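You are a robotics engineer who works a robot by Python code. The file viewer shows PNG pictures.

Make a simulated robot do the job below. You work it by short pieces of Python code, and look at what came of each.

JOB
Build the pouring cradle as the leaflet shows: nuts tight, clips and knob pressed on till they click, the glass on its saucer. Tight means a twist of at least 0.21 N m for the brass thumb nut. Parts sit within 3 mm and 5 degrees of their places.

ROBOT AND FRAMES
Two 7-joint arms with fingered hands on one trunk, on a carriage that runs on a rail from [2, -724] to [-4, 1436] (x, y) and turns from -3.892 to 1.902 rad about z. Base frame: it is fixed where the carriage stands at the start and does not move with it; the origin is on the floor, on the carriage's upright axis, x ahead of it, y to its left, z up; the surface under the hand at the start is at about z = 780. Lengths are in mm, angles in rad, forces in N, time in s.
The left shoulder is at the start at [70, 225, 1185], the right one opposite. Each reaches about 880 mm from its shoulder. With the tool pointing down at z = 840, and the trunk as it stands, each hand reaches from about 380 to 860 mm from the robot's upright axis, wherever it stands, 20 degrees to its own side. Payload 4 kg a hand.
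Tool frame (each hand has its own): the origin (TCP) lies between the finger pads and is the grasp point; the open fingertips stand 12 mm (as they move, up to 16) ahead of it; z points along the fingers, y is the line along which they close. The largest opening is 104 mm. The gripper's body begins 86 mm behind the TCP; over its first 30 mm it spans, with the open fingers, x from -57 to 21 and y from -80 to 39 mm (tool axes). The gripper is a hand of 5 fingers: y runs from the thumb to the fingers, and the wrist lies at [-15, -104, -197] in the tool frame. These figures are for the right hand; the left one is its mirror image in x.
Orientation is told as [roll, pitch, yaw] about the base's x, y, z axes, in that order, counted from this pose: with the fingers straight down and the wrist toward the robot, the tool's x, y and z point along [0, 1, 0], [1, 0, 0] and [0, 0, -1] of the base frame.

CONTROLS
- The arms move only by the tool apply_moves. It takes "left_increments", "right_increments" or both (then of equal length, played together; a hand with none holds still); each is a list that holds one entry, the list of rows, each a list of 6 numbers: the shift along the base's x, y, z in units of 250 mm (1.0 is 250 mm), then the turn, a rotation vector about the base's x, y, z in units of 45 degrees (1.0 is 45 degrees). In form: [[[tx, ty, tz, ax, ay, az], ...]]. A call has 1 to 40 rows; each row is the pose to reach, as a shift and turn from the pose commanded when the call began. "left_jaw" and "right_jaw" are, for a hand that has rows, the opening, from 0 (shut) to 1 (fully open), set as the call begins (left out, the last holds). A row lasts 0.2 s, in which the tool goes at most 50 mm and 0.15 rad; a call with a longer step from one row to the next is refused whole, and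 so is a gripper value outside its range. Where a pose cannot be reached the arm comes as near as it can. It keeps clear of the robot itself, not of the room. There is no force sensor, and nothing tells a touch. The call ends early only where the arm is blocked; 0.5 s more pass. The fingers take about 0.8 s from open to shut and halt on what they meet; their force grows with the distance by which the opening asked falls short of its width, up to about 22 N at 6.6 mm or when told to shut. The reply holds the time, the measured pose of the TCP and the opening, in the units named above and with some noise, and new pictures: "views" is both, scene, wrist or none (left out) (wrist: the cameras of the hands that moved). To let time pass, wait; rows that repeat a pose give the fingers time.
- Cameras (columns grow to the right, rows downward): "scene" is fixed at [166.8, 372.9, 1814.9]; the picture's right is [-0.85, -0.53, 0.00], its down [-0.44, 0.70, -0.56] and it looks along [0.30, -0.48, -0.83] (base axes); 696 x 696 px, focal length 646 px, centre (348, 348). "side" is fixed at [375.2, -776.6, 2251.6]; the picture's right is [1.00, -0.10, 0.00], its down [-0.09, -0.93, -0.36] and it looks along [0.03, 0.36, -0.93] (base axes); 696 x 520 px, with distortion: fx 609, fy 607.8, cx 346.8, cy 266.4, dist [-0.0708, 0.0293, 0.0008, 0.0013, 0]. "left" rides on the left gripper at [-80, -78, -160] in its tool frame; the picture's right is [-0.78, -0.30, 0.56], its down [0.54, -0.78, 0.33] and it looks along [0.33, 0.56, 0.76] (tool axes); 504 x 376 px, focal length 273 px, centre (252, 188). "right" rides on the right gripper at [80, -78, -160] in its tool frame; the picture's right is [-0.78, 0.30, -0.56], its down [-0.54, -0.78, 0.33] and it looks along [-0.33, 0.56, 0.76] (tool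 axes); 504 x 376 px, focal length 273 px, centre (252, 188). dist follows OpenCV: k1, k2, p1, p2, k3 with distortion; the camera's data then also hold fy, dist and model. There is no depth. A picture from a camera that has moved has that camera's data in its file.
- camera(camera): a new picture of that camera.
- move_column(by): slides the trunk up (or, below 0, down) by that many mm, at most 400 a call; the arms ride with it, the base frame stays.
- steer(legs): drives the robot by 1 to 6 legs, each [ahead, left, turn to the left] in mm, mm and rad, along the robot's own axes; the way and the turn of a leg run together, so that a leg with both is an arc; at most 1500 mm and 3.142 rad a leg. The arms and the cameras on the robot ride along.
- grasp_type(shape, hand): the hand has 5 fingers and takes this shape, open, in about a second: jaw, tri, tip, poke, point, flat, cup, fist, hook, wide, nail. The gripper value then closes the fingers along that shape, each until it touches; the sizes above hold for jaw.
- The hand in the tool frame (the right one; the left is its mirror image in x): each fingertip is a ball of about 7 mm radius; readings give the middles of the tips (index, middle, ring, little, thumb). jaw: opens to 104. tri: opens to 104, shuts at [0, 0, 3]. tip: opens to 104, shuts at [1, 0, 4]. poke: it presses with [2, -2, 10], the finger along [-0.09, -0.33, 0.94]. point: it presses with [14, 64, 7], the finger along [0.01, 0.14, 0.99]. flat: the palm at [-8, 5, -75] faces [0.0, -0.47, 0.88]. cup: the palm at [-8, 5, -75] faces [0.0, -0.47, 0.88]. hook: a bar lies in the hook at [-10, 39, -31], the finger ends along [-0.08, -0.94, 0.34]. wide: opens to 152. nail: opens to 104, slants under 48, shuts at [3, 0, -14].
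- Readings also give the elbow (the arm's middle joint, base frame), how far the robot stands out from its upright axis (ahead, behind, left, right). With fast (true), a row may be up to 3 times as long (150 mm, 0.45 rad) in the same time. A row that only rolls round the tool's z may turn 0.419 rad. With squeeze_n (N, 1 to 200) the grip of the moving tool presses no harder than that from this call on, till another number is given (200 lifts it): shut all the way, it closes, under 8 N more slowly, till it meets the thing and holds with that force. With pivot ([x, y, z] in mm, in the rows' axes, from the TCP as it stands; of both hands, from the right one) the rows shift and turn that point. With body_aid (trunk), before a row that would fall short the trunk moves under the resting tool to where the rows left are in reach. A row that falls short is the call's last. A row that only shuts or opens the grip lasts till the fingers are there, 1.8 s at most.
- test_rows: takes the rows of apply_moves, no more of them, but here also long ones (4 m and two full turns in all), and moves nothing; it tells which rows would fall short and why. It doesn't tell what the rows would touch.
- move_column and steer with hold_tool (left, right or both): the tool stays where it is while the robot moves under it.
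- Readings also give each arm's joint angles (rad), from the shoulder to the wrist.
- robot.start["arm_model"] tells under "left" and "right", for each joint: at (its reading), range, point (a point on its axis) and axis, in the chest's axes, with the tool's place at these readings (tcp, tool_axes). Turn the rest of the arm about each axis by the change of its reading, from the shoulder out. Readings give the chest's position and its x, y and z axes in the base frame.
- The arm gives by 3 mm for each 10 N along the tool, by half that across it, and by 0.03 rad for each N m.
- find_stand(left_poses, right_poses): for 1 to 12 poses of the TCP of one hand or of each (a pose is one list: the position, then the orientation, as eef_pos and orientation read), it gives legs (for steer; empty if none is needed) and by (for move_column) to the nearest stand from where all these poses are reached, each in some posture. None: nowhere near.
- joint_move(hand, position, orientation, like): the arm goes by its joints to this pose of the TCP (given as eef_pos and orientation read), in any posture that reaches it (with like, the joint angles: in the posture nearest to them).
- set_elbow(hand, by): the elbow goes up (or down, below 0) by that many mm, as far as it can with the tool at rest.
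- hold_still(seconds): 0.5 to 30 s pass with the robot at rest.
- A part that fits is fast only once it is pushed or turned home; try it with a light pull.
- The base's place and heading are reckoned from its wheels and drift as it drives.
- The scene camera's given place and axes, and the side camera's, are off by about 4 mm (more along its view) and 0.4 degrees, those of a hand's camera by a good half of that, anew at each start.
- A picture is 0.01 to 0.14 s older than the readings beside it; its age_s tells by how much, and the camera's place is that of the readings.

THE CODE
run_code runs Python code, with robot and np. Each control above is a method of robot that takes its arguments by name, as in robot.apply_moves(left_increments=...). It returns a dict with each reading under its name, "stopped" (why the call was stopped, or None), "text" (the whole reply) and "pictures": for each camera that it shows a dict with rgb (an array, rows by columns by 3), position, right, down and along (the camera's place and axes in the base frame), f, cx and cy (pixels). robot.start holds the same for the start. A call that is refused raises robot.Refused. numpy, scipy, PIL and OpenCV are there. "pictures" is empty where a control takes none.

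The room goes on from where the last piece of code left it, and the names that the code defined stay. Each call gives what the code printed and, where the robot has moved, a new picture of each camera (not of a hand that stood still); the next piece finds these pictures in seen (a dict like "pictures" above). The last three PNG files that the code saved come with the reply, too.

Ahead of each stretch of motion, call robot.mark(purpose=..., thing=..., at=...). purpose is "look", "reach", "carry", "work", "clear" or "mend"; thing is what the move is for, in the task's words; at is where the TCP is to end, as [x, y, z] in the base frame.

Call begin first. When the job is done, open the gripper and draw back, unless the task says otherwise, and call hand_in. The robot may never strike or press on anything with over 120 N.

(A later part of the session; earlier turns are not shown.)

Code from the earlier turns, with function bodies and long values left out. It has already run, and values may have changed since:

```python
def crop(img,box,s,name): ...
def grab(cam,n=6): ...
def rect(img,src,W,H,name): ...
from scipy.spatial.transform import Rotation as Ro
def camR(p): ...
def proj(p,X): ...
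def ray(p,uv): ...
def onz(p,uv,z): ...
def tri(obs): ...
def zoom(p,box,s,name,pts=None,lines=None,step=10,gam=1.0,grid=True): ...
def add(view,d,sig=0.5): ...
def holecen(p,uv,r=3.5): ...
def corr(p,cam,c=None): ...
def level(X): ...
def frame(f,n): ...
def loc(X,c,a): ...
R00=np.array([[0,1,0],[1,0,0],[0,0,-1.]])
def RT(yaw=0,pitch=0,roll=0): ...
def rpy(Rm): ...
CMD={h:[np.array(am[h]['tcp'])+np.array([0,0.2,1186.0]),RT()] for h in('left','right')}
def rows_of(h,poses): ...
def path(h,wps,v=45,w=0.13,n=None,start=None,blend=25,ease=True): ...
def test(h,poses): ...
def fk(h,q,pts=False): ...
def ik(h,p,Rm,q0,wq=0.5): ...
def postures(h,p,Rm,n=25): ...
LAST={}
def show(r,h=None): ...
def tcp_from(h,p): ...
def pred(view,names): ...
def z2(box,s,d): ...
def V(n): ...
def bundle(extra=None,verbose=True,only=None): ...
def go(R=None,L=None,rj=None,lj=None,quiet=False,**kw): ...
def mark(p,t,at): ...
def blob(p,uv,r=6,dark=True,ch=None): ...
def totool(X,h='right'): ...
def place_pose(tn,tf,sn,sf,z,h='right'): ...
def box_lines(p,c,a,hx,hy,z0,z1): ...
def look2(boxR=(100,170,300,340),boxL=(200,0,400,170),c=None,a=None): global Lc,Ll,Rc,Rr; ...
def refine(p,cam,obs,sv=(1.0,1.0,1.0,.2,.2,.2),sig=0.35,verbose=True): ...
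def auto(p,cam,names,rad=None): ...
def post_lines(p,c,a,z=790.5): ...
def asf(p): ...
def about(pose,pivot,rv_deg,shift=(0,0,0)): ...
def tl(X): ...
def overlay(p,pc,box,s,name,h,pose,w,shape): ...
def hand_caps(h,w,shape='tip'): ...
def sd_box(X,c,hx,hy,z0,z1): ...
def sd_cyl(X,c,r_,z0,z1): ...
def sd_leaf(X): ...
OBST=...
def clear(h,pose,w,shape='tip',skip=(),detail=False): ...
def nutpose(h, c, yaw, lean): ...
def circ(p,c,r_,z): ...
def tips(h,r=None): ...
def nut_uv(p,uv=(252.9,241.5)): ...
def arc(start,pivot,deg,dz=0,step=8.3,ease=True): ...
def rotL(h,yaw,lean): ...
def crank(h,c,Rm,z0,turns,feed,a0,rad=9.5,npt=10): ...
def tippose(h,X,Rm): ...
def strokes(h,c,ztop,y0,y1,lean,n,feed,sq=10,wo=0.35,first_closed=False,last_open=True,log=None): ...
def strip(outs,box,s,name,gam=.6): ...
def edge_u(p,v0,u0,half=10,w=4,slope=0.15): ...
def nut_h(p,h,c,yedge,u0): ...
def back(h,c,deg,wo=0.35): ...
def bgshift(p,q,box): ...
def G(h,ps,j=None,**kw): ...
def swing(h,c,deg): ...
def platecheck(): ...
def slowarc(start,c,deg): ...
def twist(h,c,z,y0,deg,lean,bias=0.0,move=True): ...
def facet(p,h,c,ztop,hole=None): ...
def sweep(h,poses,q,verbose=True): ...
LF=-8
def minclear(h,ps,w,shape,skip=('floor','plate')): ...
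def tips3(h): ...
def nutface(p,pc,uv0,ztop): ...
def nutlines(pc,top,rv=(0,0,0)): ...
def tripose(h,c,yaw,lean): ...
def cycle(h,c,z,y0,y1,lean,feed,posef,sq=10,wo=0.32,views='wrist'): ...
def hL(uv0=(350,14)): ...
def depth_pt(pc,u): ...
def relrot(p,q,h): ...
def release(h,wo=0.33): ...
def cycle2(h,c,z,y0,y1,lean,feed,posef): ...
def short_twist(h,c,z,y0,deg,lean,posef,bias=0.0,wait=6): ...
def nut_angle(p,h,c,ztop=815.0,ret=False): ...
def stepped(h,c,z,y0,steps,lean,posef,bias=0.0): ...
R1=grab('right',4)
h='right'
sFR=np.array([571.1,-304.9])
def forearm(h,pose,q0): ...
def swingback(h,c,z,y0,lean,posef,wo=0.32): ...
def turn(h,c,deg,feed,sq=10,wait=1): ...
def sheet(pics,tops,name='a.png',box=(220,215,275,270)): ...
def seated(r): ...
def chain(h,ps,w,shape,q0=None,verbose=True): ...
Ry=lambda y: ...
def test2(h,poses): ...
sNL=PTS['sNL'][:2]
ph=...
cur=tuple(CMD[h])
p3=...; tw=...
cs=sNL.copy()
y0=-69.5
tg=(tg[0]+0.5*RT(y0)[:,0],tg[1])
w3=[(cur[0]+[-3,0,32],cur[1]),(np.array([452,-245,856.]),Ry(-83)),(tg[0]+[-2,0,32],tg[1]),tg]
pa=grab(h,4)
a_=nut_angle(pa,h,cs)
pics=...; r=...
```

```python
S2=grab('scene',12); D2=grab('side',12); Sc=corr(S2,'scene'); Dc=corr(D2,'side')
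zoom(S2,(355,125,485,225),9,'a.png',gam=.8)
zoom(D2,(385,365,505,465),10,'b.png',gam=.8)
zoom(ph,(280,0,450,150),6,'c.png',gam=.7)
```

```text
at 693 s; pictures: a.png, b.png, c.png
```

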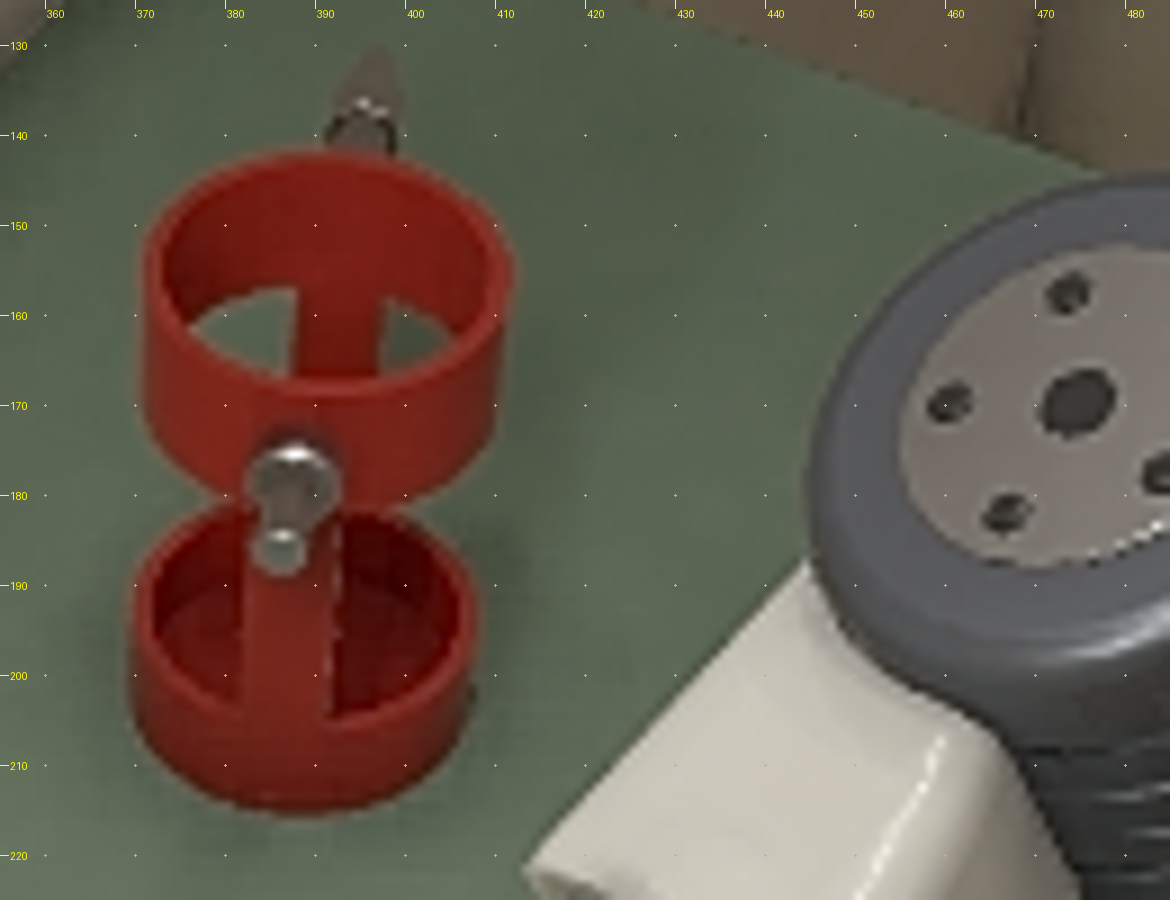

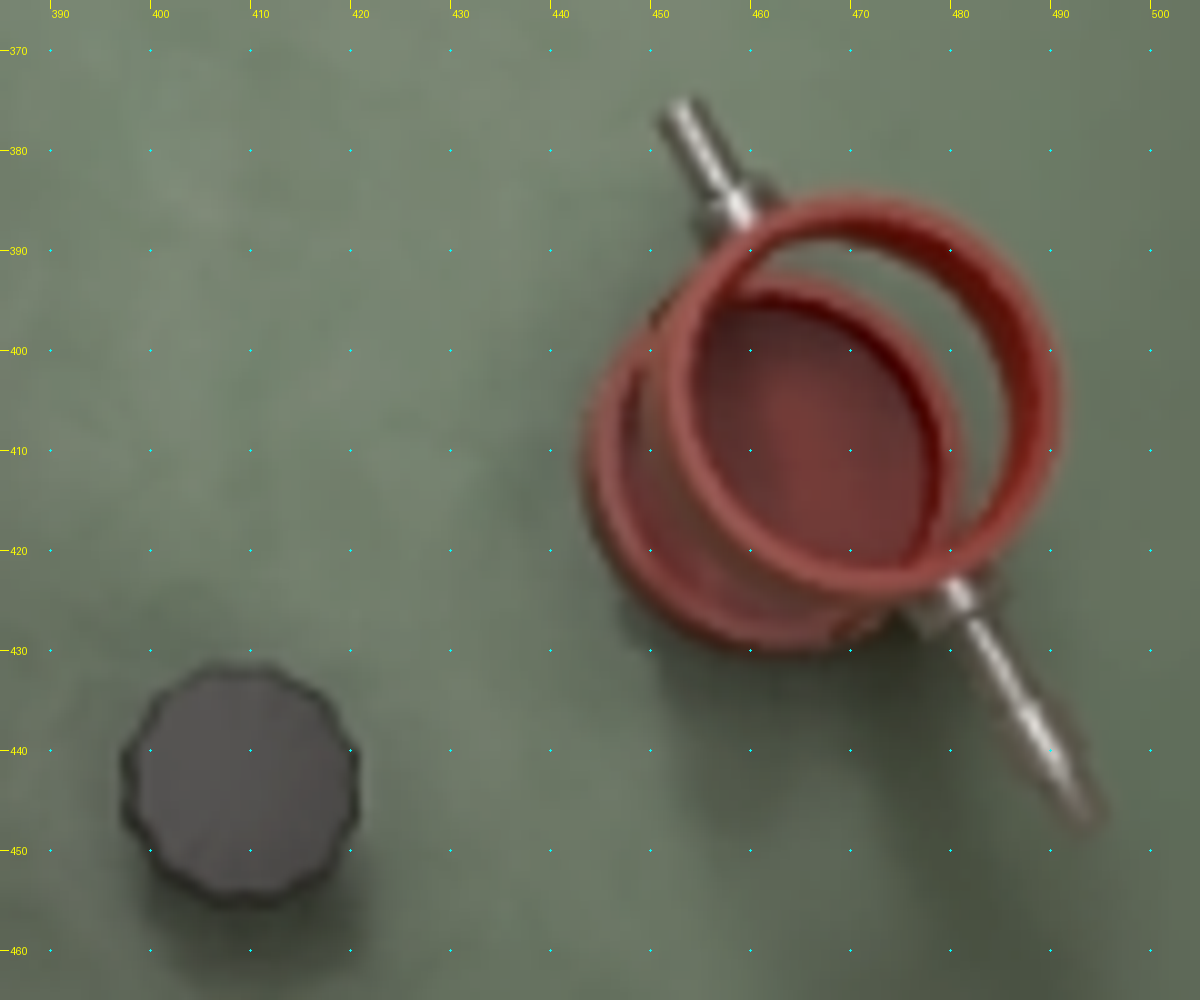

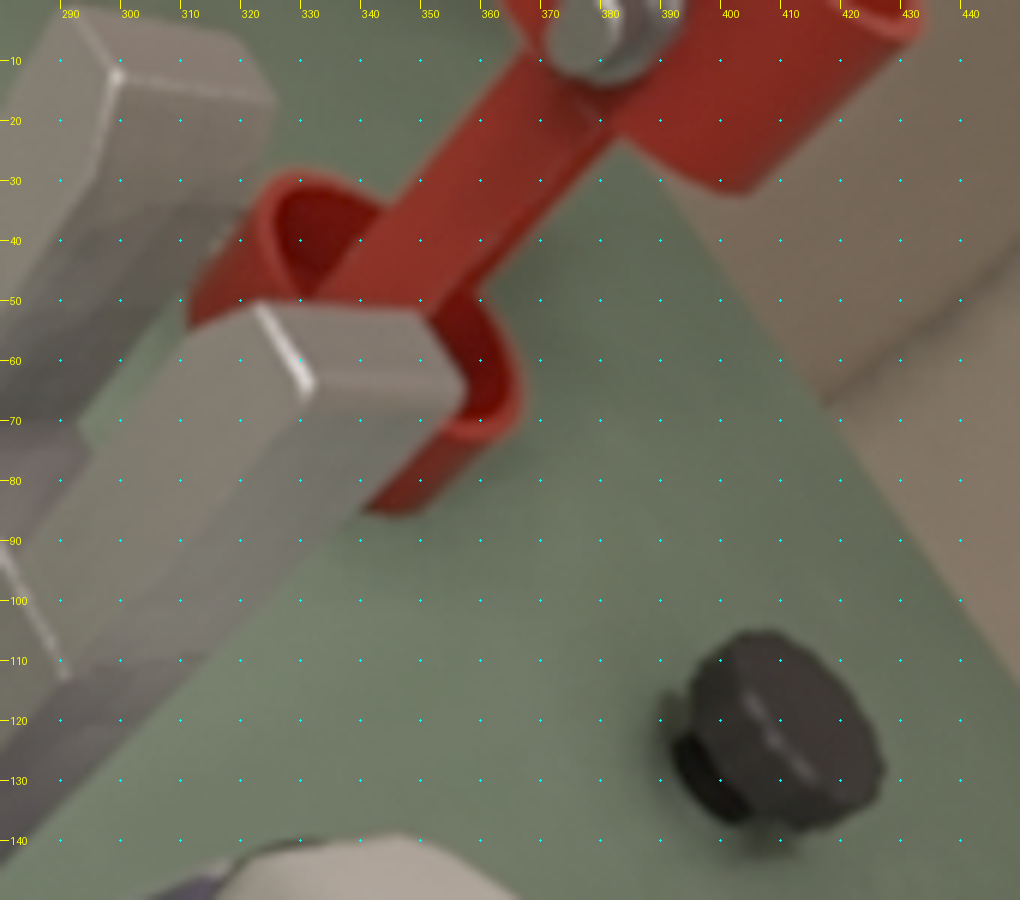

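```python
T_,e=tri([(Sc,(391.5,155.3)),(Dc,(471.5,404.4))]); print('top',T_,e)
A_,e=tri([(Sc,(386.1,186.3)),(Dc,(452.8,375.5))]); print('short end',A_,e)
B_,e=tri([(Sc,(397,131.8)),(Dc,(493.8,447.8))]); print('long end',B_,e)
u_=(A_-B_); print(np.linalg.norm(u_),np.degrees(np.arctan2(u_[1],u_[0])), np.linalg.norm((A_-T_)[:2]),np.linalg.norm((B_-T_)[:2]))
def cradle_pts(c,ang,zt,P):
    """c: centre xy, ang: direction (deg) of the short axle, returns list of polylines"""
    u=np.array([np.cos(np.radians(ang)),np.sin(np.radians(ang)),0]); v=np.cross([0,0,1],u); k=np.array([0,0,1.]); o=np.array([c[0],c[1],zt]); t=np.linspace(0,2*np.pi,49)[:,None]
    Ls=[o+r_*(np.cos(t)*u+np.sin(t)*v)-dz*k for r_,dz in((P['R'],0),(P['R']-P['w'],0),(P['R'],P['hr']),(P['R'],P['H']),(P['R'],P['H']-P['hc']))]
    a=o-P['da']*k
    for s_,r_ in((P['s'],P['ra']),(P['c'],P['ra']),(P['c'],P['rc']),(-P['c'],P['rc']),(-P['c'],P['ra']),(-P['lt'],P['ra']),(-P['l'],P['rt'])): Ls.append(a+s_*u+r_*(np.cos(t)*v+np.sin(t)*k))
    for sg in(1,-1):
        Ls.append(np.array([a+P['s']*u+sg*P['ra']*v,a+P['c']*u+sg*P['ra']*v])); Ls.append(np.array([a-P['c']*u+sg*P['ra']*v,a-P['lt']*u+sg*P['ra']*v,a-P['l']*u+sg*P['rt']*v]))
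    return Ls
CP=dict(R=44,w=5,hr=40,H=T_[2]-781.5,hc=30,da=T_[2]-(A_[2]+B_[2])/2,s=np.linalg.norm((A_-T_)[:2]),l=np.linalg.norm((B_-T_)[:2]),lt=92,rt=4,ra=6,rc=11,c=52)
ang=np.degrees(np.arctan2(u_[1],u_[0]))
Ls=cradle_pts(T_[:2],ang,T_[2],CP)
zoom(S2,(355,125,425,225),10,'a.png',gam=.8,lines=[proj(Sc,L) for L in Ls],grid=False)
zoom(D2,(435,365,505,455),12,'b.png',gam=.8,lines=[proj(Dc,L) for L in Ls],grid=False)
zoom(ph,(280,0,450,150),6,'c.png',gam=.7,lines=[proj(corr(ph,h),L) for L in Ls],grid=False)
print(CP)
```

```text
top [ 660.24 -605.18  911.73] [array([-0.1, -0. ]), array([-0.1,  0. ])]
short end [ 632.82 -535.14  893.66] [array([-0.1, -0.1]), array([-0.1,  0.1])]
long end [ 697.43 -699.62  893.44] [array([0.1, 0.1]), array([ 0.1, -0.1])]
176.71238533022037 111.44558888205319 75.2141371305626 101.49819714621194
{'R': 44, 'w': 5, 'hr': 40, 'H': np.float64(130.23491515858643), 'hc': 30, 'da': np.float64(18.18222913085617), 's': np.float64(75.2141371305626), 'l': np.float64(101.49819714621194), 'lt': 92, 'rt': 4, 'ra': 6, 'rc': 11, 'c': 52}
at 693 s; pictures: a.png, b.png, c.png
```

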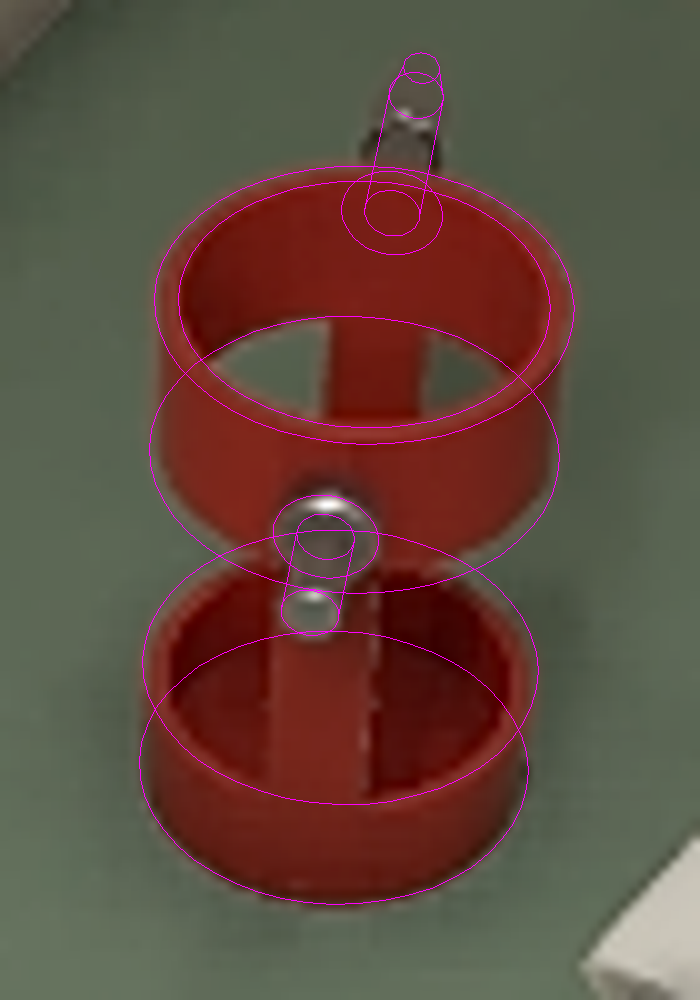

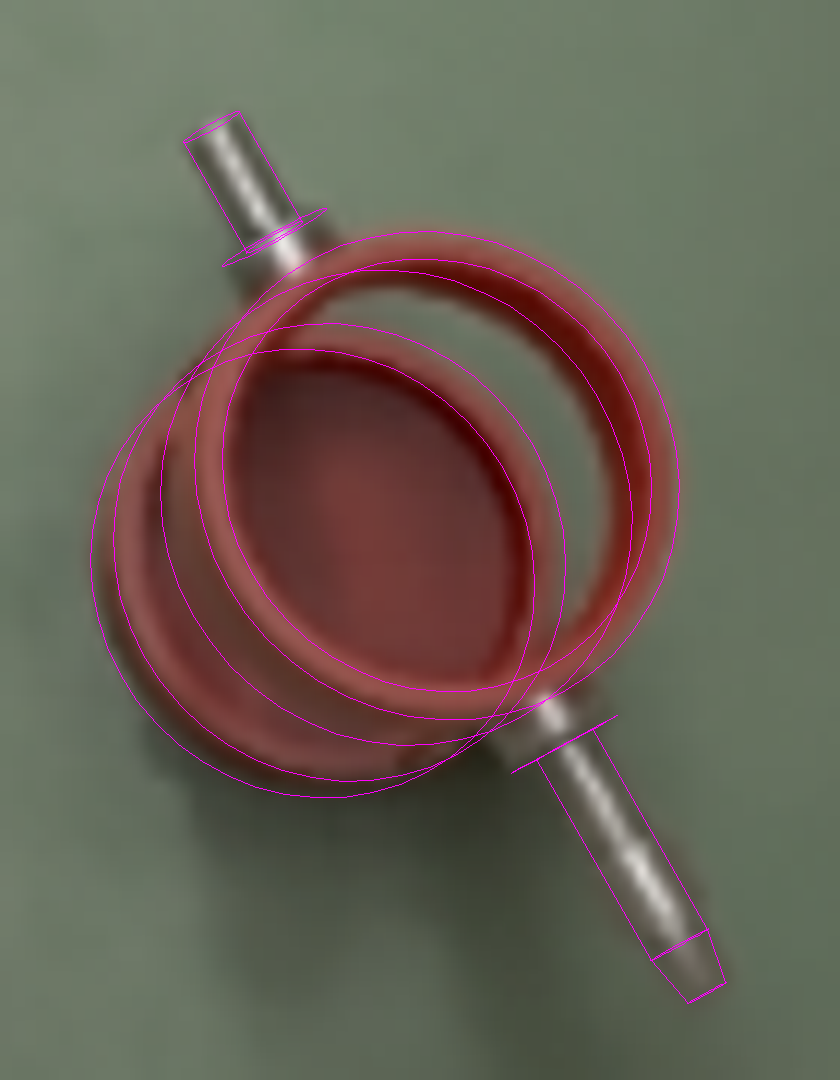

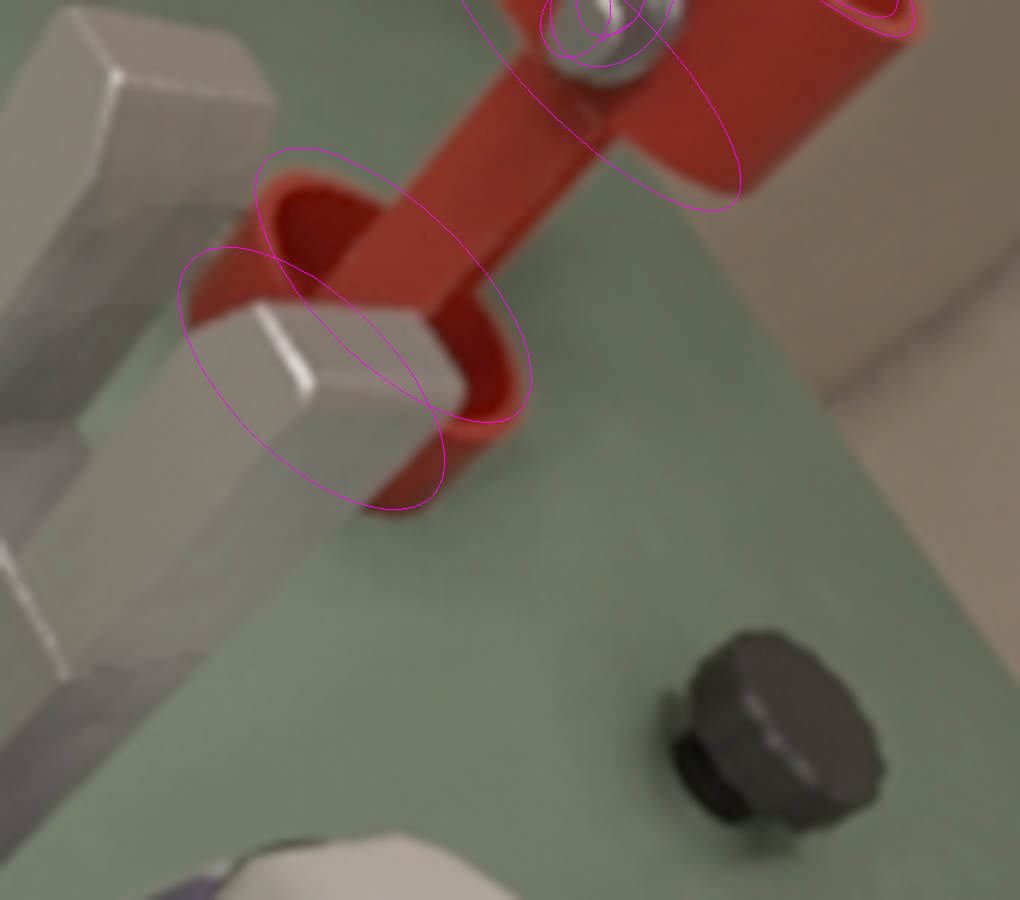

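```python
CC=np.array([660.24,-605.2,911.7]); CA=21.4; CP.update(R=43,hr=36,hc=28,c=52.7)
MID=np.array([518.9,-243.0])
def best(h,p_,n=30):
    P_=postures(h,p_[0],p_[1],n); seen_=set()
    for m,q,el in P_:
        key=(q[5]>0,q[4]>0,q[6]>0)
        if key in seen_: continue
        seen_.add(key); print('   ',round(m,2),q.round(2),el.round())
for lean in(8,15,22):
    print('lean',lean,'pick'); best(h,tripose(h,CC-[0,0,12],CA,lean))
    print(' place'); best(h,tripose(h,[*MID,929],0,lean))
```

```text
lean 8 pick
    0.58 [ 1.21  0.96 -1.07  0.62  1.7  -0.99 -0.94] [ 270. -493. 1121.]
    0.58 [ 1.14  0.48  0.85  0.62 -0.02 -1.38 -1.31] [ 344. -394. 1075.]
    0.58 [1.49 0.4  1.81 0.62 2.11 1.2  1.52] [ 374. -374. 1156.]
    0.58 [ 1.07  0.87 -0.56  0.62 -1.83  1.12  2.19] [ 276. -479. 1092.]
 place
    0.36 [ 1.57  1.03 -1.76  2.15 -2.34  1.29 -1.91] [ 261. -507. 1183.]
    0.36 [ 1.11  1.01 -1.22  2.15  0.72 -1.46  1.05] [ 249. -503. 1105.]
    0.12 [ 0.38  0.1  -0.04  2.15 -0.03 -1.89 -0.03] [ 216. -258.  880.]
    0.12 [ 0.39  0.13 -0.06  2.15 -0.   -1.89  0.01] [ 216. -267.  881.]
    0.0 [ 0.4  -0.2   0.14  2.15  2.86  1.84  2.78] [ 218. -158.  887.]
lean 15 pick
    0.79 [ 1.17  1.04 -1.12  0.83  1.61 -0.86 -0.81] [ 245. -509. 1121.]
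    0.72 [ 1.46  1.07 -1.71  0.83 -1.16  0.71  2.28] [ 251. -513. 1163.]
    0.21 [1.74 0.41 2.35 0.83 1.59 0.88 1.26] [ 375. -372. 1225.]
 place
    0.37 [ 1.84  0.9  -2.09  2.15 -2.32  1.28 -1.78] [ 290. -480. 1237.]
    0.36 [ 1.75  0.93 -1.98  2.15  0.8  -1.33  1.31] [ 287. -485. 1217.]
    0.0 [ 0.4  -0.4   0.19  2.15 -0.53 -1.71 -0.57] [211. -95. 904.]
    0.0 [ 0.4  -0.4   0.19  2.15  2.61  1.71  2.57] [211. -95. 904.]
lean 22 pick
    0.95 [ 0.92  1.02 -0.7   0.98  1.23 -0.89 -0.73] [ 230. -507. 1083.]
    0.62 [ 0.84  0.96 -0.49  0.98 -2.03  0.96  2.38] [ 234. -497. 1064.]
    0.54 [ 1.63  0.23  2.03  0.98 -1.11 -0.97 -2.03] [ 397. -320. 1196.]
    0.51 [1.64 0.24 2.06 0.98 2.01 0.95 1.11] [ 396. -322. 1201.]
 place
    0.38 [ 1.79  0.83 -2.05  2.14 -2.35  1.43 -1.81] [ 308. -464. 1229.]
    0.38 [ 1.88  0.79 -2.16  2.14  0.82 -1.37  1.39] [ 312. -456. 1251.]
    0.17 [ 0.36 -0.12 -0.07  2.14  2.69  1.8   2.82] [ 206. -183.  877.]
at 693 s; pictures: none, as the robot has not moved
```

```python
cur=tuple(CMD[h]); LC=14
pkc=tripose(h,CC-[0,0,12],CA,LC); plc=tripose(h,[*MID,929],0,LC)
w1=[(cur[0]+[-8,0,60],cur[1]),(np.array([440,-200,1000.]),Ry(-70)),(np.array([540,-420,1020.]),tripose(h,[0,0,0],-15,5)[1]),(pkc[0]+[0,0,70],pkc[1]),pkc]
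w2=[(pkc[0]+[0,0,60],pkc[1]),(np.array([560,-400,1100.]),plc[1]),(plc[0]+[0,0,170],plc[1]),plc]
print(test2(h,w1+w2))
q_=chain(h,path(h,w1,v=48,w=.145),100,'tri')
```

```text
right hand would fall short: row 4, 5, 6, 7 (row 4: joint 7 at its end (1 is at the shoulder); short by 100.0 mm and 0.297 rad; another posture of the arm reaches the last pose; with body_aid the robot looks for a place from which the rows are in reach)
right fingertips at the last pose, as now bent (base frame): [[543.0, -236.0, 927.0], [543.0, -252.0, 931.0], [512.0, -253.0, 994.0], [510.0, -262.0, 1003.0], [494.0, -244.0, 930.0]]
[ 465. -181.  824.] -94 27.8 postL | e 0.0 [ 380. -361. 1151.] 135.2 [ 1.49  0.46 -2.    1.86 -1.93  1.8   0.03]
[ 461. -181.  858.] -94 32.5 postL | e 0.0 [ 379. -368. 1170.] 160.6 [ 1.54  0.49 -1.96  1.93 -1.87  1.85  0.03]
[ 455. -185.  901.] -89 48.7 postL | e 0.0 [ 372. -383. 1197.] 197.2 [ 1.63  0.54 -1.93  2.04 -1.85  1.89 -0.03]
[ 449. -191.  942.] -81 54.1 postR | e 0.0 [ 359. -401. 1224.] 235.3 [ 1.72  0.6  -1.91  2.15 -1.84  1.91 -0.15]
[ 443. -198.  983.] -73 61.9 postR | e 0.0 [ 341. -421. 1248.] 273.9 [ 1.82  0.67 -1.87  2.24 -1.83  1.92 -0.3 ]
[ 448. -218. 1002.] -65 61.0 postR | e 0.0 [ 317. -448. 1258.] 287.1 [ 1.88  0.77 -1.88  2.28 -1.88  1.88 -0.51]
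[ 462. -249. 1004.] -58 53.1 postR | e 0.0 [ 287. -477. 1257.] 283.8 [ 1.92  0.89 -1.92  2.28 -1.98  1.8  -0.77]
[ 476. -280. 1007.] -50 56.0 postR | e 0.0 [ 257. -502. 1252.] 283.7 [ 1.95  1.01 -1.95  2.27 -2.06  1.7  -1.02]
[ 490. -311. 1010.] -42 64.9 postR | e 0.0 [ 227. -521. 1244.] 285.4 [ 1.97  1.11 -1.97  2.23 -2.11  1.59 -1.28]
[ 504. -342. 1013.] -35 72.9 postR | e 0.0 [ 201. -535. 1236.] 281.3 [ 1.99  1.2  -1.98  2.17 -2.13  1.48 -1.54]
[ 518. -373. 1016.] -27 77.3 postR | e 0.0 [ 181. -544. 1229.] 281.6 [ 2.01  1.27 -1.99  2.09 -2.12  1.36 -1.8 ]
[ 532. -403. 1018.] -19 97.3 postR | e 0.0 [ 167. -549. 1223.] 286.9 [ 2.02  1.32 -1.99  2.   -2.07  1.26 -2.07]
[ 551. -437. 1015.] -12 125.2 postR | e 0.0 [ 161. -551. 1219.] 291.8 [ 2.01  1.34 -1.99  1.87 -2.01  1.13 -2.33]
[ 576. -475. 1006.] -4 160.9 postR | e 0.0 [ 164. -551. 1217.] 297.6 [ 1.98  1.33 -2.    1.71 -1.92  0.99 -2.61]
[ 600. -512.  996.] 3 201.0 postR | e 0.0 [ 176. -547. 1216.] 311.7 [ 1.93  1.3  -2.    1.53 -1.77  0.87 -2.92]
[ 624. -550.  987.] 11 216.7 postR | e 30.8 [ 197. -531. 1266.] 333.3 [ 2.25  1.15 -2.57  1.44 -1.61  0.58 -3.  ]
[ 649. -587.  977.] 18 237.4 postR | e 69.9 [ 210. -527. 1260.] 359.4 [ 2.16  1.12 -2.57  1.39 -1.71  0.47 -3.  ]
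[ 660. -604.  948.] 21 235.4 postR | e 83.4 [ 223. -523. 1248.] 357.5 [ 2.06  1.1  -2.57  1.33 -1.75  0.35 -3.  ]
[ 660. -604.  914.] 21 217.1 postR | e 78.2 [ 233. -520. 1237.] 339.5 [ 1.97  1.08 -2.57  1.29 -1.75  0.27 -3.  ]
[ 660. -604.  903.] 21 211.9 postR | e 76.7 [ 236. -518. 1233.] 333.8 [ 1.95  1.07 -2.57  1.27 -1.74  0.25 -3.  ]
at 693 s; pictures: scene, side
```

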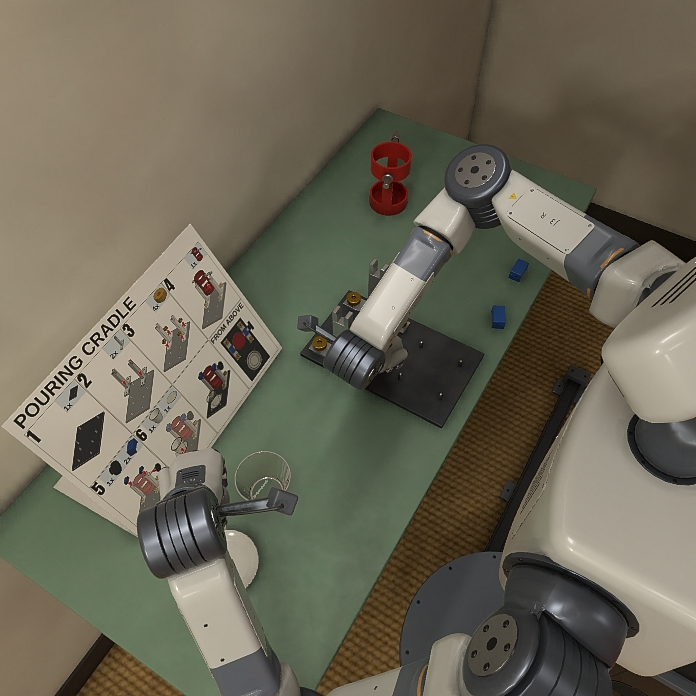

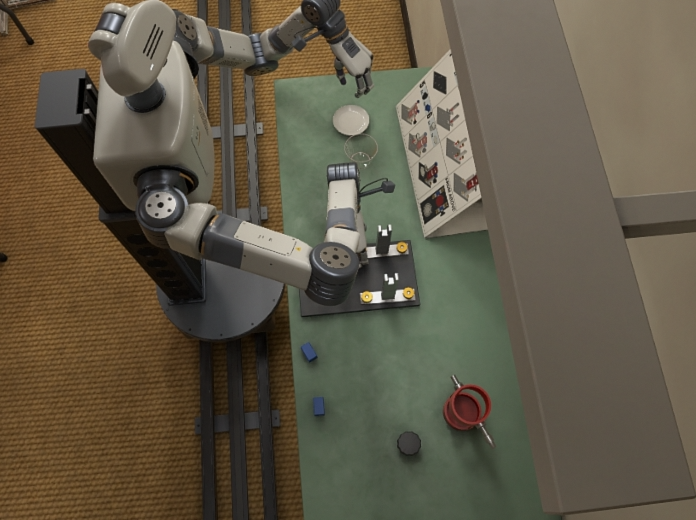

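```python
OBST['cradle']=lambda X: sd_cyl(X,CC[:2],50,781,912) if False else np.maximum(np.hypot(X[:,0]-CC[0],X[:,1]-CC[1])-60,X[:,2]-912)
OBST['wall']=lambda X: np.minimum(850-X[:,0],X[:,1]+893)
def jsim(h,q0,q1,w=60,shape='tri',verbose=True):
    out=[]; a=fk(h,q0)[0]; b=fk(h,q1)[0]; u=(b-a)/max(1e-6,np.linalg.norm(b-a))
    for s_ in np.linspace(0,1,13):
        q=q0+(q1-q0)*s_; p,Rm=fk(h,q); c_=clear(h,(p,Rm),w,shape); dv=np.linalg.norm((p-a)-u*np.clip((p-a)@u,0,np.linalg.norm(b-a)))
        out.append((c_[0],dv))
        if verbose: print(p.round(),Rm[:,2].round(2),c_[:2],round(dv))
    return min(o[0] for o in out),max(o[1] for o in out)
hvc=(pkc[0]+[0,0,75],pkc[1])
qn=np.array(LAST['right_joint angles'])
for st,ya in(((430,-230,1000),-75),((420,-400,1000),-50),((400,-330,1000),-60)):
    ps=path(h,[(cur[0]+[-12,0,60],cur[1]),(np.array(st,float),Ry(ya))]); q0=chain(h,ps,60,'tri',verbose=False)
    for like in([1.17,1.04,-1.12,0.83,1.61,-0.86,-0.81],[0.9,0.8,-0.3,0.83,0.9,-1.1,-0.9],[1.6,1.07,-1.8,0.83,2.1,-0.7,-0.8]):
        q1,e=ik(h,hvc[0],hvc[1],np.array(like)); print(st,q0.round(2),q1.round(2),round(e,1),jsim(h,q0,q1,verbose=False))
jsim(h,q0,q1)
```

```text
(430, -230, 1000) [ 1.87  0.78 -1.86  2.31 -1.81  1.94 -0.33] [ 1.32  1.07 -1.12  0.86  1.56 -1.01 -0.76] 0.0 (np.float64(13.3), np.float64(383.21360468169667))
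(430, -230, 1000) [ 1.87  0.78 -1.86  2.31 -1.81  1.94 -0.33] [ 1.02  0.86 -0.25  0.86  0.98 -1.29 -0.85] 0.0 (np.float64(19.3), np.float64(483.64958741661843))
(430, -230, 1000) [ 1.87  0.78 -1.86  2.31 -1.81  1.94 -0.33] [ 1.69  1.08 -1.86  0.86  1.99 -0.83 -0.81] 0.0 (np.float64(22.8), np.float64(330.1180387882867))
(420, -400, 1000) [ 2.04  1.59 -2.01  2.39 -2.21  1.55 -1.41] [ 1.32  1.07 -1.12  0.86  1.56 -1.01 -0.76] 0.0 (np.float64(48.7), np.float64(337.0428592139791))
(420, -400, 1000) [ 2.04  1.59 -2.01  2.39 -2.21  1.55 -1.41] [ 1.02  0.86 -0.25  0.86  0.98 -1.29 -0.85] 0.0 (np.float64(53.3), np.float64(482.9586651518312))
(420, -400, 1000) [ 2.04  1.59 -2.01  2.39 -2.21  1.55 -1.41] [ 1.69  1.08 -1.86  0.86  1.99 -0.83 -0.81] 0.0 (np.float64(36.8), np.float64(268.51609537073443))
(400, -330, 1000) [ 2.    1.3  -2.    2.51 -2.11  1.77 -0.9 ] [ 1.32  1.07 -1.12  0.86  1.56 -1.01 -0.76] 0.0 (np.float64(49.6), np.float64(361.75866910650825))
(400, -330, 1000) [ 2.    1.3  -2.    2.51 -2.11  1.77 -0.9 ] [ 1.02  0.86 -0.25  0.86  0.98 -1.29 -0.85] 0.0 (np.float64(53.3), np.float64(490.9917817440878))
(400, -330, 1000) [ 2.    1.3  -2.    2.51 -2.11  1.77 -0.9 ] [ 1.69  1.08 -1.86  0.86  1.99 -0.83 -0.81] 0.0 (np.float64(53.3), np.float64(299.2229733287219))
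[ 400. -330. 1000.] [ 0.12  0.07 -0.99] (np.float64(96.9), 'postR') 0
[ 390. -282.  972.] [-0.08  0.39 -0.92] (np.float64(81.2), 'postR') 56
[ 395. -226.  979.] [-0.14  0.7  -0.7 ] (np.float64(81.3), 'postR') 106
[ 428. -179. 1017.] [-0.03  0.92 -0.39] (np.float64(69.1), 'postL') 154
[ 491. -160. 1072.] [ 0.22  0.97 -0.05] (np.float64(77.2), 'postL') 206
[ 575. -183. 1128.] [0.53 0.82 0.21] (np.float64(125.0), 'postL') 262
[ 659. -249. 1167.] [0.8  0.49 0.35] (np.float64(170.6), 'postR') 299
[ 725. -347. 1177.] [0.95 0.07 0.31] (np.float64(108.2), 'wall') 294
[ 758. -455. 1156.] [ 0.93 -0.34  0.11] (np.float64(68.3), 'wall') 247
[ 757. -547. 1111.] [ 0.77 -0.61 -0.19] (np.float64(59.1), 'wall') 174
[ 730. -605. 1054.] [ 0.52 -0.67 -0.52] (np.float64(78.8), 'wall') 104
[ 693. -622. 1005.] [ 0.27 -0.53 -0.8 ] (np.float64(76.6), 'cradle') 46
[ 660. -604.  978.] [ 0.09 -0.23 -0.97] (np.float64(53.3), 'cradle') 0
at 693 s; pictures: none, as the robot has not moved
```

```python
res=[]
ends=[]
for like in([1.32,1.07,-1.12,0.86,1.56,-1.01,-0.76],[1.69,1.08,-1.86,0.86,1.99,-0.83,-0.81],[1.9,0.9,-2.3,0.86,2.3,-0.7,-0.8]):
    q1,e=ik(h,hvc[0],hvc[1],np.array(like)); ends.append(q1)
for st in((540,-400,1010),(580,-470,1010),(620,-480,1030),(640,-440,1030),(660,-520,1030),(680,-480,1040)):
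    for ya in(-35,-15):
        for pit in(0,-15,-30):
            Rm=Ro.from_euler('y',pit,degrees=True).as_matrix()@tripose(h,[0,0,0],ya,8)[1]
            ps=path(h,[(cur[0]+[-12,0,60],cur[1]),(np.array([440,-205,1000.]),Ry(-72)),(np.array(st,float),Rm)],v=90,w=.25); q0=chain(h,ps,60,'tri',verbose=False)
            if np.linalg.norm(fk(h,q0)[0]-st)>1 or abs(q0[6])>2.8: continue
            for k,q1 in enumerate(ends):
                c_,dv=jsim(h,q0,q1,verbose=False); res.append((dv,c_,st,ya,pit,k,q0.round(2)))
res.sort(key=lambda x:x[0])
for x in res[:14]: print(x)
```

```text
(np.float64(143.0897861956372), np.float64(44.2), (580, -470, 1010), -15, -30, 2, array([ 2.01,  1.5 , -2.2 ,  2.  , -2.78,  0.78, -1.73]))
(np.float64(144.563603457182), np.float64(1.2), (540, -400, 1010), -15, -30, 2, array([ 1.76,  1.5 , -1.96,  2.25, -2.86,  1.03, -1.62]))
(np.float64(155.025661453001), np.float64(51.6), (680, -480, 1040), -35, -30, 2, array([ 1.95,  1.13, -2.12,  1.64, -2.54,  0.93, -1.49]))
(np.float64(155.50101660644853), np.float64(52.6), (660, -520, 1030), -35, -30, 2, array([ 1.95,  1.24, -2.13,  1.64, -2.56,  0.86, -1.54]))
(np.float64(155.87044483605487), np.float64(48.3), (580, -470, 1010), -35, -30, 2, array([ 1.98,  1.4 , -2.16,  2.01, -2.71,  1.07, -1.42]))
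(np.float64(156.77011238618263), np.float64(48.1), (620, -480, 1030), -15, -30, 2, array([ 2.03,  1.39, -2.19,  1.86, -2.68,  0.74, -1.76]))
(np.float64(157.52500666796962), np.float64(49.2), (640, -440, 1030), -15, -30, 2, array([ 2.02,  1.27, -2.21,  1.86, -2.72,  0.81, -1.64]))
(np.float64(160.16523721563766), np.float64(52.1), (620, -480, 1030), -35, -30, 2, array([ 1.99,  1.31, -2.14,  1.86, -2.62,  1.01, -1.47]))
(np.float64(160.24026123216538), np.float64(53.3), (640, -440, 1030), -35, -30, 2, array([ 1.98,  1.18, -2.15,  1.85, -2.61,  1.08, -1.38]))
(np.float64(163.04178279134518), np.float64(50.7), (680, -480, 1040), -15, -30, 2, array([ 2.  ,  1.21, -2.19,  1.64, -2.61,  0.66, -1.74]))
(np.float64(166.41945139003082), np.float64(48.8), (660, -520, 1030), -15, -30, 2, array([ 2.  ,  1.3 , -2.2 ,  1.63, -2.6 ,  0.58, -1.82]))
(np.float64(166.68578071085392), np.float64(-0.9), (540, -400, 1010), -35, -30, 2, array([ 2.  ,  1.36, -2.2 ,  2.24, -2.75,  1.3 , -1.28]))
(np.float64(179.49121901825316), np.float64(34.4), (680, -480, 1040), -35, -15, 2, array([ 1.94,  1.03, -2.04,  1.46, -2.18,  1.05, -1.86]))
(np.float64(181.4316922853178), np.float64(47.1), (660, -520, 1030), -35, -15, 2, array([ 1.94,  1.13, -2.05,  1.48, -2.19,  1.  , -1.92]))
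at 693 s; pictures: none, as the robot has not moved
```

```python
Rm=Ro.from_euler('y',-28,degrees=True).as_matrix()@tripose(h,[0,0,0],-22,8)[1]
w1=[(cur[0]+[-10,0,60],cur[1]),(np.array([445,-205,1005.]),Ry(-72)),(np.array([540,-380,1030.]),tripose(h,[0,0,0],-35,3)[1]),(np.array([600,-475,1030.]),Rm)]
ps=path(h,w1,v=45,w=.14); print(len(ps),minclear(h,ps[:2],40,'tri'),minclear(h,ps[2:],104,'tri')); t_=test2(h,ps); print(t_)
if 'every row' in t_:
    mark('reach','red cradle',pkc[0])
    r=G(h,ps,0.6)
    q0=np.array(r['right_joint angles'])
    for q1 in ends: print(q1.round(2),jsim(h,q0,q1,verbose=False))
    Pq=grab(h,5)
```

```text
15 (np.float64(28.1), 'postL', [9.0, 8.0, -90.0]) (np.float64(49.8), 'postL', [11.0, 39.0, -59.0])
every row is in reach
right fingertips at the last pose, as now bent (base frame): [[624.0, -477.0, 1038.0], [618.0, -493.0, 1037.0], [560.0, -488.0, 1078.0], [552.0, -497.0, 1082.0], [580.0, -467.0, 1017.0]]
t 696.6 stopped None chest [-0.2, -0.4, 1181.1]
right [ 599.5 -475.8 1030.5] d [-0.5 -0.8  0.5] drot [-0.25  0.07  0.11] w 61.1 q [2.033, 1.415, -2.138, 1.934, -2.609, 0.897, -1.745]
[ 1.32  1.07 -1.12  0.86  1.56 -1.01 -0.76] (np.float64(53.3), np.float64(284.4417086091099))
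[ 1.69  1.08 -1.86  0.86  1.99 -0.83 -0.81] (np.float64(53.3), np.float64(206.42354578125853))
[ 1.89  1.03 -2.29  0.86  2.31 -0.73 -0.9 ] (np.float64(50.5), np.float64(160.63564043431882))
at 697 s; pictures: scene, right, side
```

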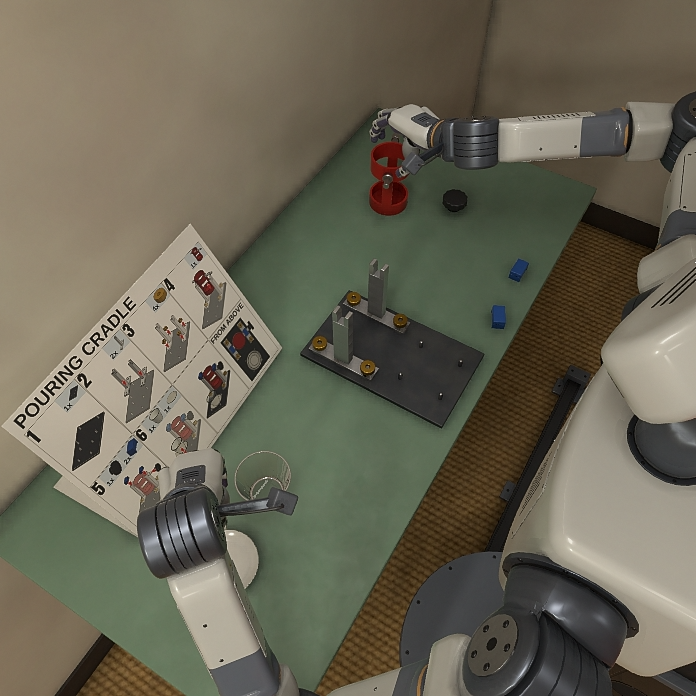

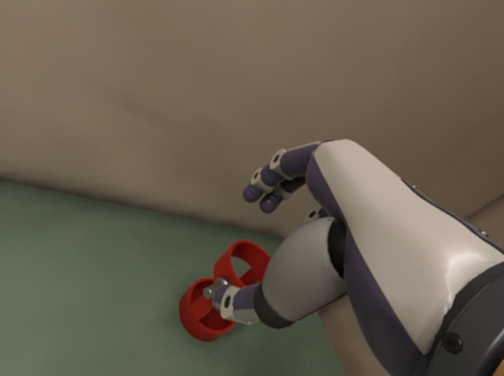

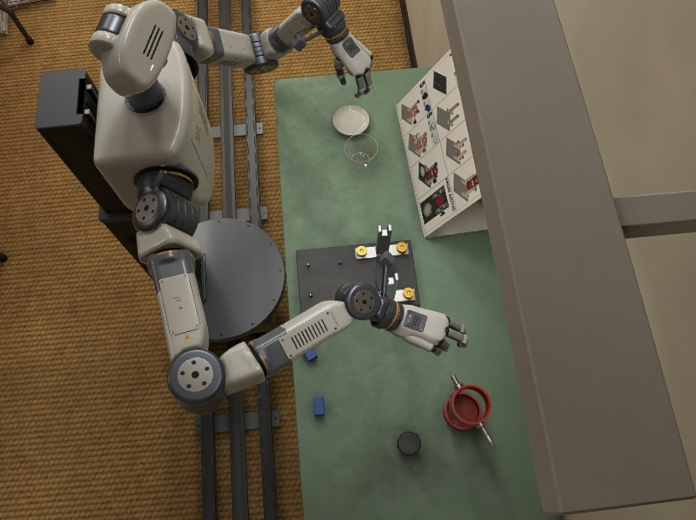

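```python
hvc=(pkc[0]+[0,0,80],pkc[1]); q1,e=ik(h,hvc[0],hvc[1],ends[2])
print(jsim(h,q0,q1))
def rpy_of(Rm): return [float(x) for x in Ro.from_matrix(Rm@R00.T).as_euler('xyz')]
try:
    r=robot.joint_move(hand=h,position=[float(x) for x in hvc[0]],orientation=rpy_of(hvc[1]),like=[float(x) for x in q1])
    print(r['text'][:600]); CMD[h]=[hvc[0].copy(),hvc[1].copy()]; show(r,h)
except robot.Refused as ex: print('refused',ex)
```

```text
[ 599. -475. 1036.] [ 0.42 -0.13 -0.9 ] (np.float64(102.1), 'cradle') 0
[ 599. -435. 1004.] [ 0.32  0.26 -0.91] (np.float64(83.5), 'cradle') 52
[ 609. -397. 1006.] [ 0.32  0.6  -0.73] (np.float64(91.8), 'cradle') 84
[ 632. -378. 1034.] [ 0.42  0.8  -0.43] (np.float64(100.6), 'cradle') 103
[ 667. -388. 1074.] [ 0.6   0.8  -0.08] (np.float64(113.2), 'cradle') 116
[ 702. -430. 1111.] [0.78 0.58 0.21] (np.float64(118.1), 'wall') 135
[ 729. -496. 1131.] [0.9  0.21 0.37] (np.float64(95.2), 'wall') 158
[ 738. -570. 1128.] [ 0.91 -0.22  0.35] (np.float64(85.9), 'wall') 161
[ 729. -635. 1103.] [ 0.79 -0.59  0.17] (np.float64(89.9), 'wall') 141
[ 706. -675. 1062.] [ 0.59 -0.8  -0.14] (np.float64(106.6), 'wall') 116
[ 681. -681. 1019.] [ 0.36 -0.8  -0.49] (np.float64(77.6), 'cradle') 87
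[ 663. -654.  988.] [ 0.18 -0.58 -0.79] (np.float64(55.1), 'cradle') 50
[ 660. -604.  983.] [ 0.09 -0.23 -0.97] (np.float64(58.3), 'cradle') 0
(np.float64(55.1), np.float64(161.1456750632745))
t: 703.5
left_eef_pos: [477.9, 199.5, 983.4]
left_orientation: [-0.001, 0.002, -0.783]
left_width: 38.9
left_shape: tri
left_fingertips: [[-7.3, 26.7, 4.0], [9.9, 25.6, 4.2], [25.2, -6.2, -56.3], [36.0, -8.2, -61.7], [0.2, -27.0, 3.0]]
left_joint angles: [0.534, 0.469, -0.087, 2.152, -2.162, 1.888, 3.014]
left_elbow: [242.3, 376.4, 925.2]
right_eef_pos: [659.8, -604.4, 984.2]
right_orientation: [-0.247, 0.004, 0.373]
right_width: 61.1
right_shape: tri
right_fingertips: [[7.7, 37.5, 4.2], [-8.8, 37.9, 3.8], [-25.1, -7.1, -56.0], [-35.7, -9.3, -62.3], [-0.1, -38.8, 2.0]]
right_joint angles: [1.9
t 703.5 stopped None chest [-0.2, -0.1, 1178.3]
right [ 659.8 -604.4  984.2] d [-0.15  0.06  1.3 ] drot [-0.23  0.16 -0.03] w 61.1 q [1.908, 1.035, -2.26, 0.864, 2.26, -0.756, -0.874]
at 703 s; pictures: scene, right, side
```

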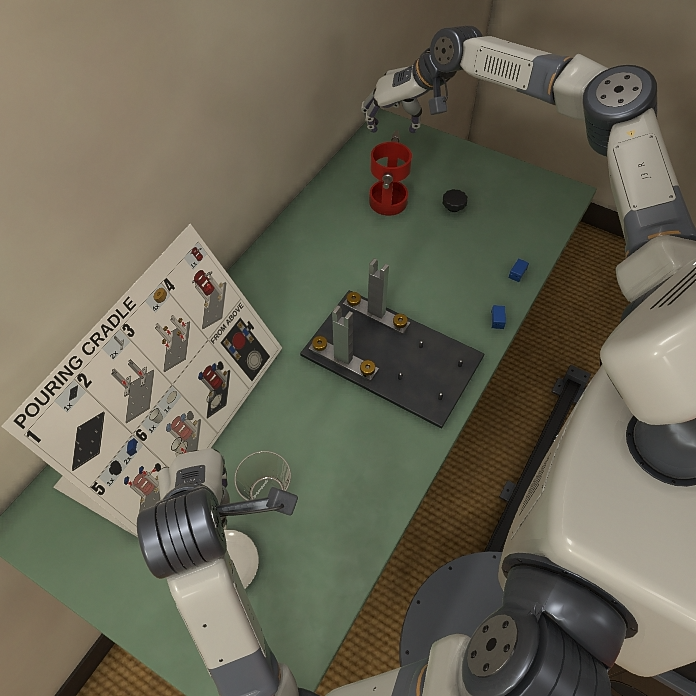

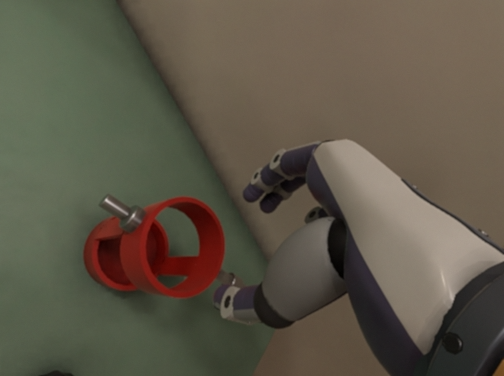

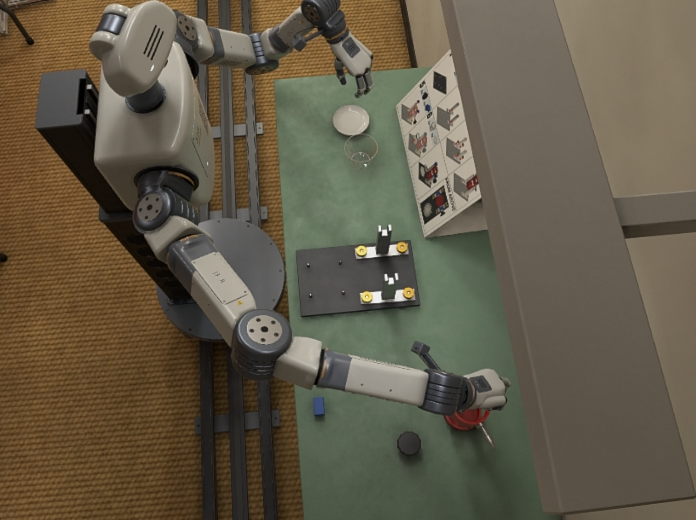

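```python
Ph=grab(h,6); Pc=corr(Ph,h)
Ls=cradle_pts(CC[:2],90+CA,CC[2],CP)
zoom(Ph,(75,180,255,310),7,'a.png',gam=.7,lines=[proj(Pc,L) for L in Ls],grid=False)
zoom(Ph,(200,255,250,305),16,'b.png',gam=.6)
plc=tripose(h,[*MID,929],0,LC)
w2=[(pkc[0]+[0,0,60],pkc[1]),(np.array([570,-420,1110.]),tripose(h,[0,0,0],8,LC)[1]),(plc[0]+[0,0,160],plc[1]),plc]
print(test2(h,[pkc]+w2))
```

```text
every row is in reach
right fingertips at the last pose, as now bent (base frame): [[557.0, -235.0, 926.0], [557.0, -252.0, 930.0], [512.0, -253.0, 993.0], [510.0, -262.0, 1001.0], [480.0, -243.0, 929.0]]
at 703 s; pictures: scene, side, a.png, b.png
```

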